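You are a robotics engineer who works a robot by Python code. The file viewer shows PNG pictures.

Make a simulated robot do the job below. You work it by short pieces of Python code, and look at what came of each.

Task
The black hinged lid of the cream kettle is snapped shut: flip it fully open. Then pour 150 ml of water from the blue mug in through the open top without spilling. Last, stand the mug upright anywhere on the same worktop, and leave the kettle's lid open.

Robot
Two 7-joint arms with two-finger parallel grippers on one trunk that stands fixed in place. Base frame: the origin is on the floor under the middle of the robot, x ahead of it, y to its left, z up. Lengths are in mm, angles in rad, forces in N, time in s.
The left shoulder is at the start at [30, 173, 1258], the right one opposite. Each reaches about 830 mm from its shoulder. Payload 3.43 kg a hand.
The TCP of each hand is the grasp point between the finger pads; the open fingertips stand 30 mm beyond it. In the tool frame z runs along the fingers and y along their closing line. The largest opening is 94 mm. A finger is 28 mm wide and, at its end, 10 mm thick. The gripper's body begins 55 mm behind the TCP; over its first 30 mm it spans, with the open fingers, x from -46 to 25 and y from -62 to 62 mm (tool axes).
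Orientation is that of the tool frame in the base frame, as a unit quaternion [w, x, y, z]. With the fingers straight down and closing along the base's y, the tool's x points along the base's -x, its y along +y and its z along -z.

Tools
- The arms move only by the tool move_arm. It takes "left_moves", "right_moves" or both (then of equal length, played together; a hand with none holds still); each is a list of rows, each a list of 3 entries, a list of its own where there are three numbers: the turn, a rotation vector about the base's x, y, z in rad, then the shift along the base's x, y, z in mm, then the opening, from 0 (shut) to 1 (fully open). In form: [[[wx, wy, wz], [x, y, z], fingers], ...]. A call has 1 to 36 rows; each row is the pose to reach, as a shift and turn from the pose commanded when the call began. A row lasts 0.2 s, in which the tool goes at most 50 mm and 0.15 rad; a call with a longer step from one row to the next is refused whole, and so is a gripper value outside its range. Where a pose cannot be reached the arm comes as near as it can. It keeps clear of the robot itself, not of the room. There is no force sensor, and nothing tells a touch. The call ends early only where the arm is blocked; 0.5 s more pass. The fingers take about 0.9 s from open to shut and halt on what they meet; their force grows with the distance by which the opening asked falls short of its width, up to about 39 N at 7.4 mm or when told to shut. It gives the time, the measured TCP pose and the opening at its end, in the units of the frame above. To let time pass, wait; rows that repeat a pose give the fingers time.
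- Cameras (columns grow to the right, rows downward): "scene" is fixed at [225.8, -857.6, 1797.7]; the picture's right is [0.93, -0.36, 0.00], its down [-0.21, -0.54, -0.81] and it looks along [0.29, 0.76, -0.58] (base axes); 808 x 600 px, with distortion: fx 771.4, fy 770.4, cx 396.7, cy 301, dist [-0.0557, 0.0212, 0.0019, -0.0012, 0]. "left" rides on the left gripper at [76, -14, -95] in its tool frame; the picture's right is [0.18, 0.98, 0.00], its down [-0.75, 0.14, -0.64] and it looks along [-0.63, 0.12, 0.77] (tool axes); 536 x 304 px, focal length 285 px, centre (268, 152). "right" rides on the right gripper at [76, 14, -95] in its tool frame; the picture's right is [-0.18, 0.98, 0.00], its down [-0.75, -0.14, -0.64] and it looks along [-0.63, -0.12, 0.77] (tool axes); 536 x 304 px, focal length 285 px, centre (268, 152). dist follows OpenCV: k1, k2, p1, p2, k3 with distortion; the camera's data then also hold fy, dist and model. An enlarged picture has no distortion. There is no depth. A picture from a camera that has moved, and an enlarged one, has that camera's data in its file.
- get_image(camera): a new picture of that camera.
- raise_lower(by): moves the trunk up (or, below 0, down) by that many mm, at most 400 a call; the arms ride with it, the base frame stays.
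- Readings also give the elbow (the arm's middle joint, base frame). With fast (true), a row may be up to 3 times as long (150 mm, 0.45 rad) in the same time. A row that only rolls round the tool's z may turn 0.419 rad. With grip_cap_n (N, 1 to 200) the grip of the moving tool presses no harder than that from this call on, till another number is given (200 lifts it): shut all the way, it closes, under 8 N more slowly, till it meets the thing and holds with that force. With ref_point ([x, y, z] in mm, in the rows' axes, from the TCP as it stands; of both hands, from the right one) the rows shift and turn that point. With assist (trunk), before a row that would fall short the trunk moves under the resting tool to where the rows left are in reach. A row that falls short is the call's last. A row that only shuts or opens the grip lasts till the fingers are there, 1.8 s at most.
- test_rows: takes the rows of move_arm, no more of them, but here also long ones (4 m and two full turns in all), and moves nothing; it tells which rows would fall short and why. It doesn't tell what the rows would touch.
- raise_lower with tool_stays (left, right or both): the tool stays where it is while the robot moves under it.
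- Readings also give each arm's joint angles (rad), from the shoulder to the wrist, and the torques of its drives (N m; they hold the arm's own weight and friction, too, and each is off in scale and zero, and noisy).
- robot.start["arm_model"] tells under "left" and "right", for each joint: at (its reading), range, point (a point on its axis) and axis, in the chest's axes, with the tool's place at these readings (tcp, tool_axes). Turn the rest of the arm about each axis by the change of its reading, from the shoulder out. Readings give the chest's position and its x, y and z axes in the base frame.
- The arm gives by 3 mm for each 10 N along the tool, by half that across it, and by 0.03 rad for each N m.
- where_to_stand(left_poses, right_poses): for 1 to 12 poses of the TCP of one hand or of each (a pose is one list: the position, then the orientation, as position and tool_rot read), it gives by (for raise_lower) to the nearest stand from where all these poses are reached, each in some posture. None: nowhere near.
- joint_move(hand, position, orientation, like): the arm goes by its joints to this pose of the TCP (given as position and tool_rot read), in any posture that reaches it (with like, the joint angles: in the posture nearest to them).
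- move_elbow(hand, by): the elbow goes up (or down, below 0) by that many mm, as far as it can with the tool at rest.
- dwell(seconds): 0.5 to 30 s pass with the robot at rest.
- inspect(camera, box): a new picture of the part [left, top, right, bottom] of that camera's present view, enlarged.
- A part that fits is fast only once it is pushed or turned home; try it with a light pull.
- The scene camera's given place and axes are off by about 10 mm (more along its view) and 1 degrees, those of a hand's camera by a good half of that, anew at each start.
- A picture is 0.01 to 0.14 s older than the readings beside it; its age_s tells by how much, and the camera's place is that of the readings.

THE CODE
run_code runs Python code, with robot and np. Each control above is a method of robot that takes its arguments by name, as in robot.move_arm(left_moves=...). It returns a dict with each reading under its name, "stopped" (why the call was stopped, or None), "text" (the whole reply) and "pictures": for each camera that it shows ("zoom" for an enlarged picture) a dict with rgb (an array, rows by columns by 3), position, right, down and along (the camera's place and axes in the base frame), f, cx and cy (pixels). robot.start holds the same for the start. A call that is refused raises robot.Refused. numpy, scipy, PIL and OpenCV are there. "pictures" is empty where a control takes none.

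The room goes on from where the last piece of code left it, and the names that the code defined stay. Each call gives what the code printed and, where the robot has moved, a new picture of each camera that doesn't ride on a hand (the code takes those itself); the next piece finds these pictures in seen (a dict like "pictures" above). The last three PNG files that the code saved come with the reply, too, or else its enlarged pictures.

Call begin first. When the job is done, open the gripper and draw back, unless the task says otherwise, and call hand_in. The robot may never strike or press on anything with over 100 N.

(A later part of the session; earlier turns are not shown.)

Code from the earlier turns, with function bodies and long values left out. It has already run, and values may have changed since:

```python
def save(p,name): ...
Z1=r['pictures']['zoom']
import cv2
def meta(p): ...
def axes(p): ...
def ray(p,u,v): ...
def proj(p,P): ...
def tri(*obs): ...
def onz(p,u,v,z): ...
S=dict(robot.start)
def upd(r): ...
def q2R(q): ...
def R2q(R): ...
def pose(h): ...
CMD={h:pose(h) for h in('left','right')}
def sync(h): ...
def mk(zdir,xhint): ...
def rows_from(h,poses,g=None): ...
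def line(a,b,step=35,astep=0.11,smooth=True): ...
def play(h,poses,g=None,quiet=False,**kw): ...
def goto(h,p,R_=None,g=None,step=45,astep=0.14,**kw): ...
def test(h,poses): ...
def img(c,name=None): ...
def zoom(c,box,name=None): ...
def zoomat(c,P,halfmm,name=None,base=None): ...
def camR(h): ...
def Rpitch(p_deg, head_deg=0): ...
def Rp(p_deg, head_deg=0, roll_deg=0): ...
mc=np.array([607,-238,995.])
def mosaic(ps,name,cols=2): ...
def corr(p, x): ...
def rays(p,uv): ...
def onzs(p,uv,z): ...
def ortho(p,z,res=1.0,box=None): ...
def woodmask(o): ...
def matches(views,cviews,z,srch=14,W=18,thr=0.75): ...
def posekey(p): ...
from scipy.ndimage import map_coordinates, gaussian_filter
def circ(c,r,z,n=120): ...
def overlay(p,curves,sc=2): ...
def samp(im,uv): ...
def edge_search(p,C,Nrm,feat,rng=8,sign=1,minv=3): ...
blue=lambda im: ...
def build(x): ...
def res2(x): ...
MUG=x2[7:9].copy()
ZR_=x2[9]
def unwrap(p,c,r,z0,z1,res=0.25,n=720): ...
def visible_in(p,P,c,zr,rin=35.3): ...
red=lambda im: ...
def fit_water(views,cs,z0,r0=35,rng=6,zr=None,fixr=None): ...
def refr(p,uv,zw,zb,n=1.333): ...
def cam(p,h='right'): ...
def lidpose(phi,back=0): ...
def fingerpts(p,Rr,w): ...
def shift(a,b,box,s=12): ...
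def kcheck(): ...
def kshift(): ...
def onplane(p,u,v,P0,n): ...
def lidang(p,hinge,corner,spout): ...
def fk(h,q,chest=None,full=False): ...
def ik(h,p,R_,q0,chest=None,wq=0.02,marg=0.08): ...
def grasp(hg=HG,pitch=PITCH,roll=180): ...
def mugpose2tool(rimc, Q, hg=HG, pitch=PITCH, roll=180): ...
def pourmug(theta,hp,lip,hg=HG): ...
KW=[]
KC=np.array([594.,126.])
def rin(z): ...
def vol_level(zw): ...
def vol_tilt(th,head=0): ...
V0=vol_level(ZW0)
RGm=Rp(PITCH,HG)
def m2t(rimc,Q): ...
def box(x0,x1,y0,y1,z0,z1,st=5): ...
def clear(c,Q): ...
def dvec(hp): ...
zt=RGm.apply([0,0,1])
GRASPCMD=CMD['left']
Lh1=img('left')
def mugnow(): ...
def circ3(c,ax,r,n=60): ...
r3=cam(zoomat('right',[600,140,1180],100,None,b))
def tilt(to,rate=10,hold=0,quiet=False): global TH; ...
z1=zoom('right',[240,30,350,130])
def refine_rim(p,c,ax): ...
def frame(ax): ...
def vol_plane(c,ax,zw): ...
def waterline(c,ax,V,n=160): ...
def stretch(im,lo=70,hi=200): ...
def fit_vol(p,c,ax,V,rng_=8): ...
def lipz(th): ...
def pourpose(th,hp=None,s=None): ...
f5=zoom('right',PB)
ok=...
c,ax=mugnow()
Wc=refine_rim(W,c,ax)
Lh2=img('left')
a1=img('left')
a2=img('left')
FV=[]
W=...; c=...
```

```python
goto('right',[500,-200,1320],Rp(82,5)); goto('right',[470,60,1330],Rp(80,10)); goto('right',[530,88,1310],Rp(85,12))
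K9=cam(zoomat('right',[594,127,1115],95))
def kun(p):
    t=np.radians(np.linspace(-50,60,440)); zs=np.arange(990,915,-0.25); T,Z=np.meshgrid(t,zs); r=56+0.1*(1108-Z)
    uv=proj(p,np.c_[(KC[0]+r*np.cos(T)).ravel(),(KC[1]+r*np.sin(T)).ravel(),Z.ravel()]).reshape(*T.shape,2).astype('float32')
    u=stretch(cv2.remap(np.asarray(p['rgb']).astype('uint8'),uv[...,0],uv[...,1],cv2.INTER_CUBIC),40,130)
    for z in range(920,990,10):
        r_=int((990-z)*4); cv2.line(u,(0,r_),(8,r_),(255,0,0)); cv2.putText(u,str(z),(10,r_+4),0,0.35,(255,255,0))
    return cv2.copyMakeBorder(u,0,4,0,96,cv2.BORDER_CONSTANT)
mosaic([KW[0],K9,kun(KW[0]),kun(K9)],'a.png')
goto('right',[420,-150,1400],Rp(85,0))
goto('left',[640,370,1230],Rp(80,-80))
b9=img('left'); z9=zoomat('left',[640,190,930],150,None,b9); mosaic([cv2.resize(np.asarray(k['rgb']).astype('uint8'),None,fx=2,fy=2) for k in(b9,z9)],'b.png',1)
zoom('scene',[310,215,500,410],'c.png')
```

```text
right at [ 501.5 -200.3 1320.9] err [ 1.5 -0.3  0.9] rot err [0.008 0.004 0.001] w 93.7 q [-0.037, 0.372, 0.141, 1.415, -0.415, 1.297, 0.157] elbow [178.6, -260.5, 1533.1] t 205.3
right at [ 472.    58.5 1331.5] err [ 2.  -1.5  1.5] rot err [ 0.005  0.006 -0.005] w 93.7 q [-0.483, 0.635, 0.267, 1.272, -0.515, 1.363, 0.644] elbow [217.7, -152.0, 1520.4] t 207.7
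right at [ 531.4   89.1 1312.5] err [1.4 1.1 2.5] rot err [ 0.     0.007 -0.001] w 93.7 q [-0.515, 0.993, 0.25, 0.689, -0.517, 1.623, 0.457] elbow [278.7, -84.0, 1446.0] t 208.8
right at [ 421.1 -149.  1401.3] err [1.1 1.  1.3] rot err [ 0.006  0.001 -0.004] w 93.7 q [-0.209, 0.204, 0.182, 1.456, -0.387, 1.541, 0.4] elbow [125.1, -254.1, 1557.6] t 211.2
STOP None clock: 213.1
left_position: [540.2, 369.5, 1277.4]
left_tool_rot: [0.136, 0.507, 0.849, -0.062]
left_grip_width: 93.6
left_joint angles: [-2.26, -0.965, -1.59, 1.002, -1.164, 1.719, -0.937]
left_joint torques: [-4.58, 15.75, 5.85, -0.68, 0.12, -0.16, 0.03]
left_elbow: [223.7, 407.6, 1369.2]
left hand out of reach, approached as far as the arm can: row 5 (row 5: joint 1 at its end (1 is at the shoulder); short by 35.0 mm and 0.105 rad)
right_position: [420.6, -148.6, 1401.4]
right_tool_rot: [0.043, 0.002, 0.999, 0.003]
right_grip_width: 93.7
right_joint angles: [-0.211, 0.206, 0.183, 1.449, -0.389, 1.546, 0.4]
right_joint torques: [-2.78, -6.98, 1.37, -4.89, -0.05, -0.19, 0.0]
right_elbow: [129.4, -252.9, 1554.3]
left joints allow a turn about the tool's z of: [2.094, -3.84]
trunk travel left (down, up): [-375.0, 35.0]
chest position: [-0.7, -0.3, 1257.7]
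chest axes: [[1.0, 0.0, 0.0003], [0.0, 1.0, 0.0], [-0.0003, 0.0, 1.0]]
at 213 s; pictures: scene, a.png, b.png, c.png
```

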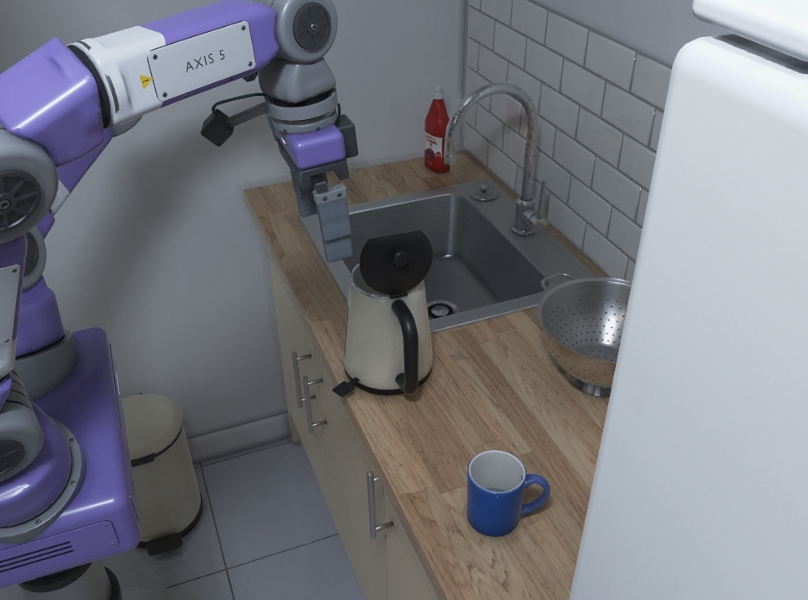

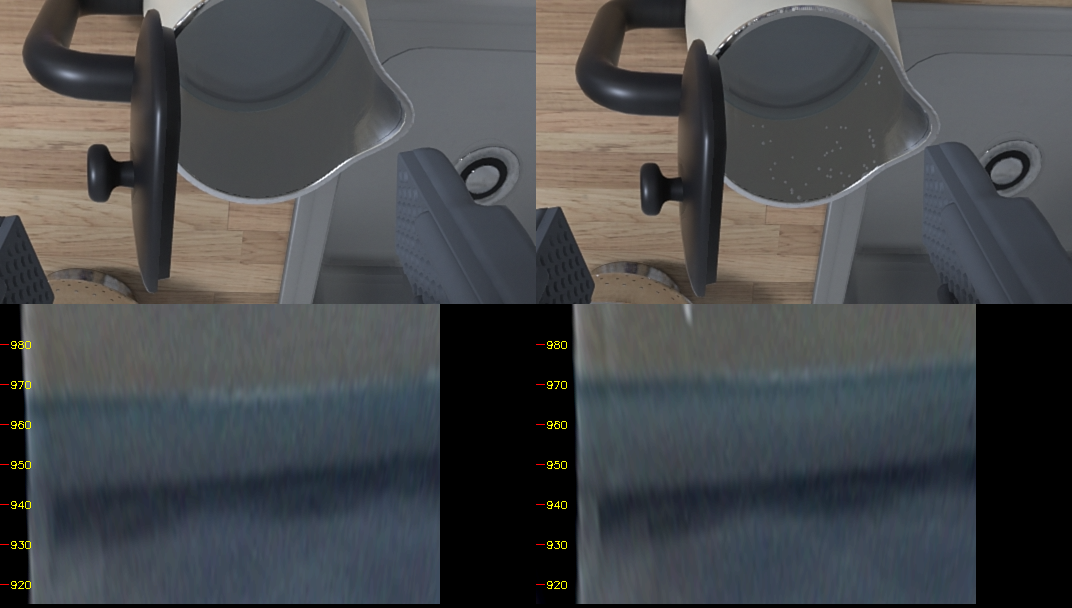

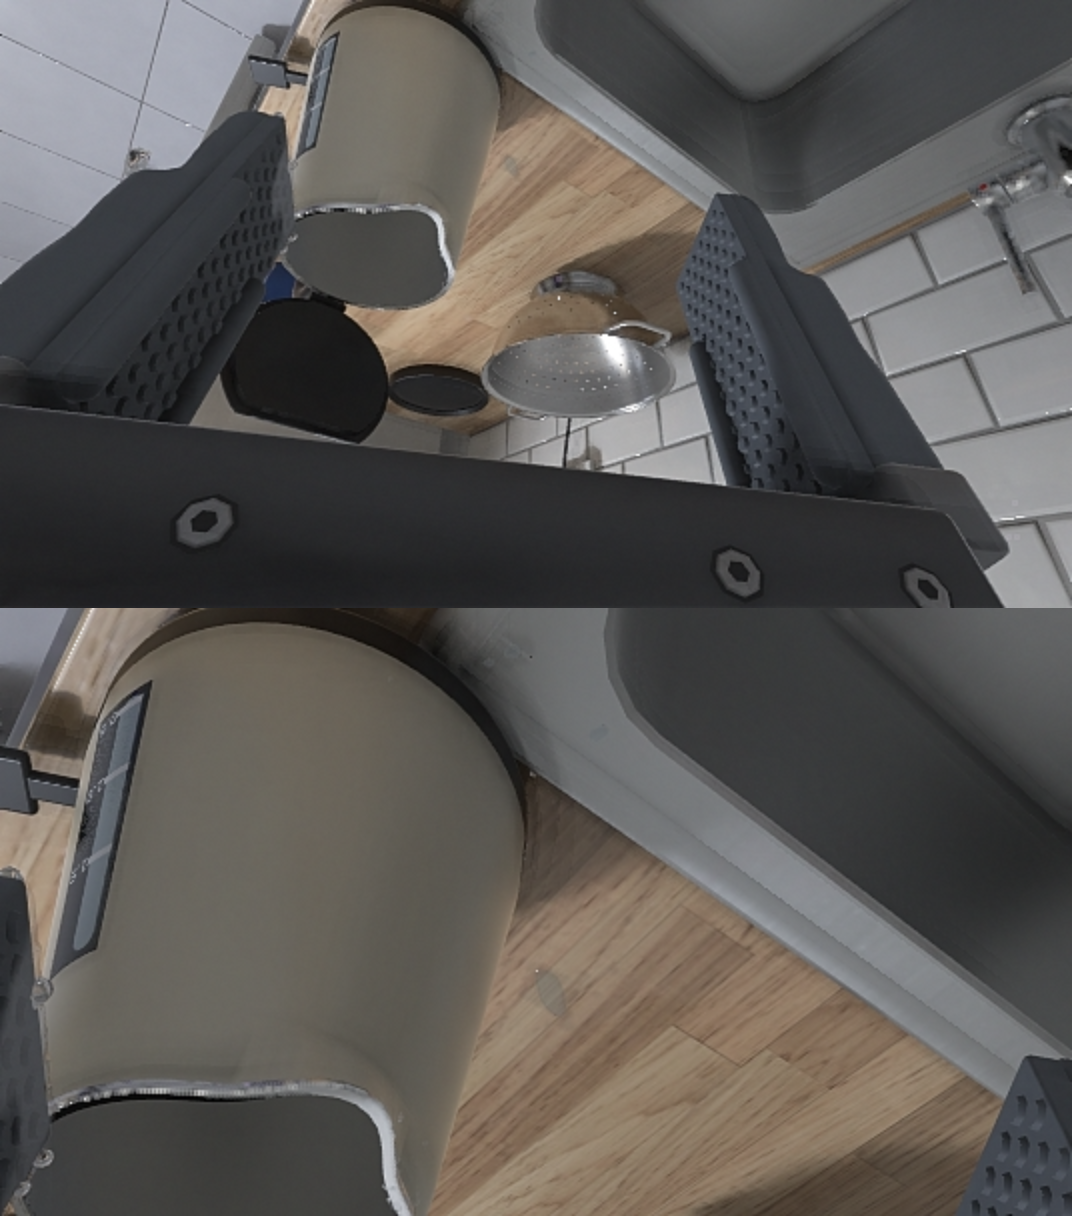

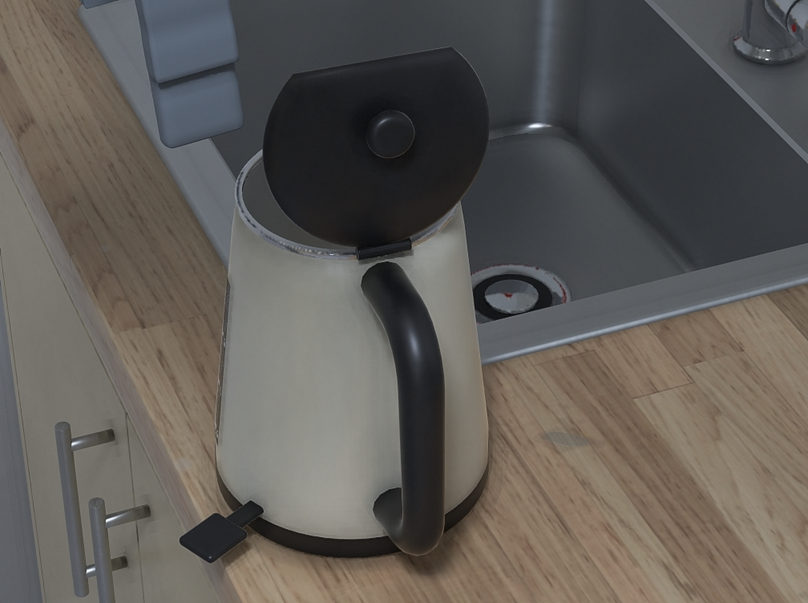

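```python
ims=[r3,cam(z1),cam(f5)]
for p in ims: print(np.round(p['position'],2),np.round(p['along'],4),p['f'])
def prof(p,ref,rfun,a0=0,a1=35):
    q=dict(p); 
    for k in('position','right','down','along'): q[k]=ref[k]
    t=np.radians(np.linspace(a0,a1,200)); zs=np.arange(1000,930,-0.25); T,Z=np.meshgrid(t,zs); r=rfun(Z)
    uv=proj(q,np.c_[(KC[0]+r*np.cos(T)).ravel(),(KC[1]+r*np.sin(T)).ravel(),Z.ravel()]).reshape(*T.shape,2).astype('float32')
    u=cv2.remap(np.asarray(p['rgb']).astype('uint8'),uv[...,0],uv[...,1],cv2.INTER_CUBIC); return zs,u
U=[]
for p in ims:
    zs,u=prof(p,r3,lambda Z:56+0.1*(1108-Z)); f=u.astype(float); g=(f[...,2]-f[...,0]).mean(1); gr=np.gradient(gaussian_filter(g,3)); print('water line z',zs[np.argmax(gr[20:-20])+20])
    u=stretch(u,40,130)
    for z in range(940,1000,10):
        r_=int((1000-z)*4); cv2.line(u,(0,r_),(8,r_),(255,0,0)); cv2.putText(u,str(z),(10,r_+4),0,0.35,(255,255,0))
    U.append(cv2.resize(u,None,fx=1.7,fy=1.7))
mosaic(U,'a.png',3)
# the kettle's outer width near the water line, from the start picture
for z in(930,970,1050,1100):
    print(z,proj(Z1,[[*(np.array([595,131])+s*np.array([0.937,-0.35])*(61+0.1*(1108-z))),z] for s in(-1,1)]).round(0).tolist())
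```

```text
[ 388.71   13.12 1416.45] [ 0.726  0.309 -0.615] 500.8
[ 388.61   13.11 1416.45] [ 0.726  0.309 -0.615] 866.4
[ 388.51   13.21 1416.45] [ 0.726  0.309 -0.615] 509.7
water line z 963.5
water line z 970.25
water line z 973.25
930 [[263.0, 418.0], [545.0, 416.0]]
970 [[267.0, 361.0], [540.0, 359.0]]
1050 [[276.0, 242.0], [529.0, 240.0]]
1100 [[283.0, 163.0], [521.0, 162.0]]
at 213 s; pictures: a.png
```

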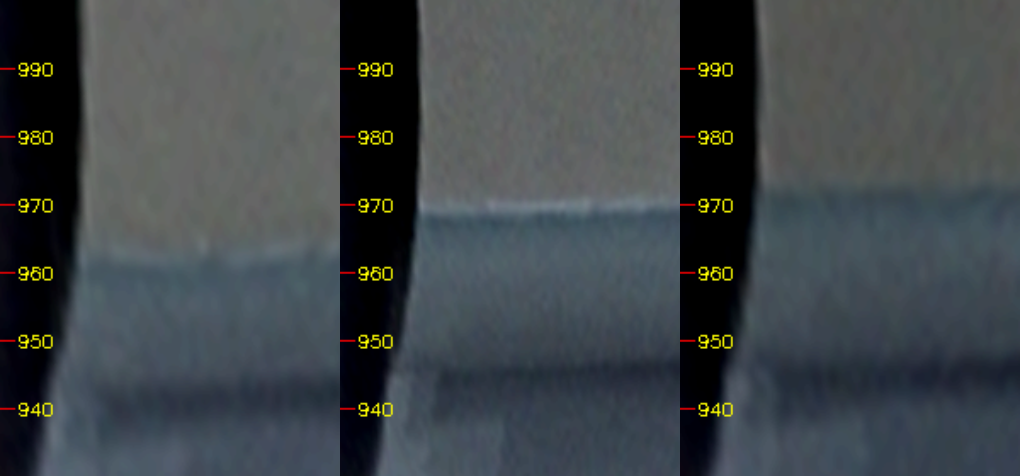

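```python
goto('left',[430,370,1340],Rp(65,-40)); upd(robot.dwell(seconds=3)); zoom('scene',[300,200,600,560],'a.png')
```

```text
left at [ 431.3  370.  1339.7] err [ 1.3  0.  -0.3] rot err [-0.004 -0.002  0.004] w 93.6 q [-1.707, -0.813, -1.22, 1.532, -0.953, 1.557, -0.421] elbow [93.2, 456.4, 1399.0] t 214.6
at 218 s; pictures: scene, a.png
```

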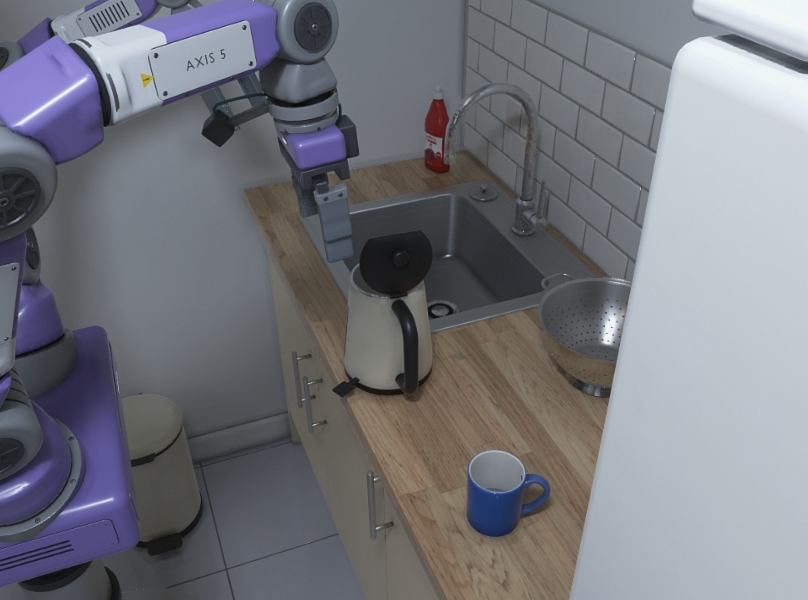

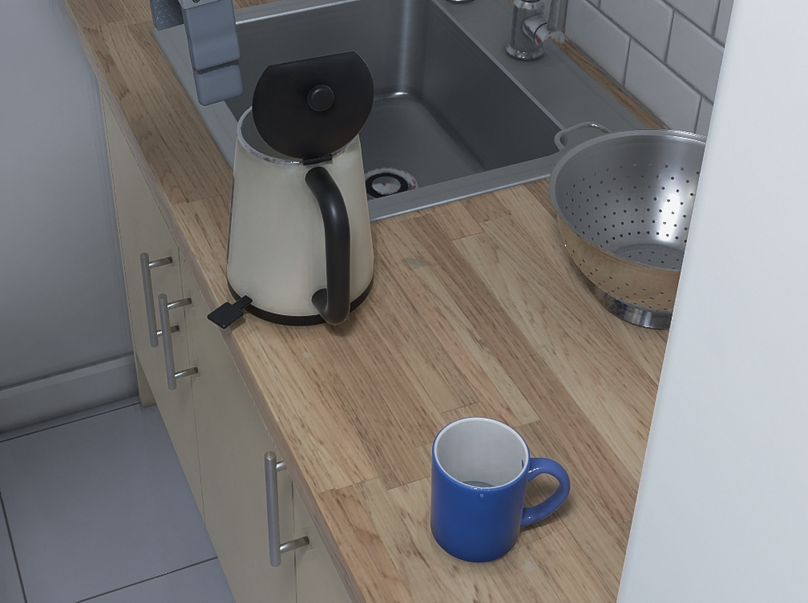

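Request:
hand_in()

```text
Handed in.
```

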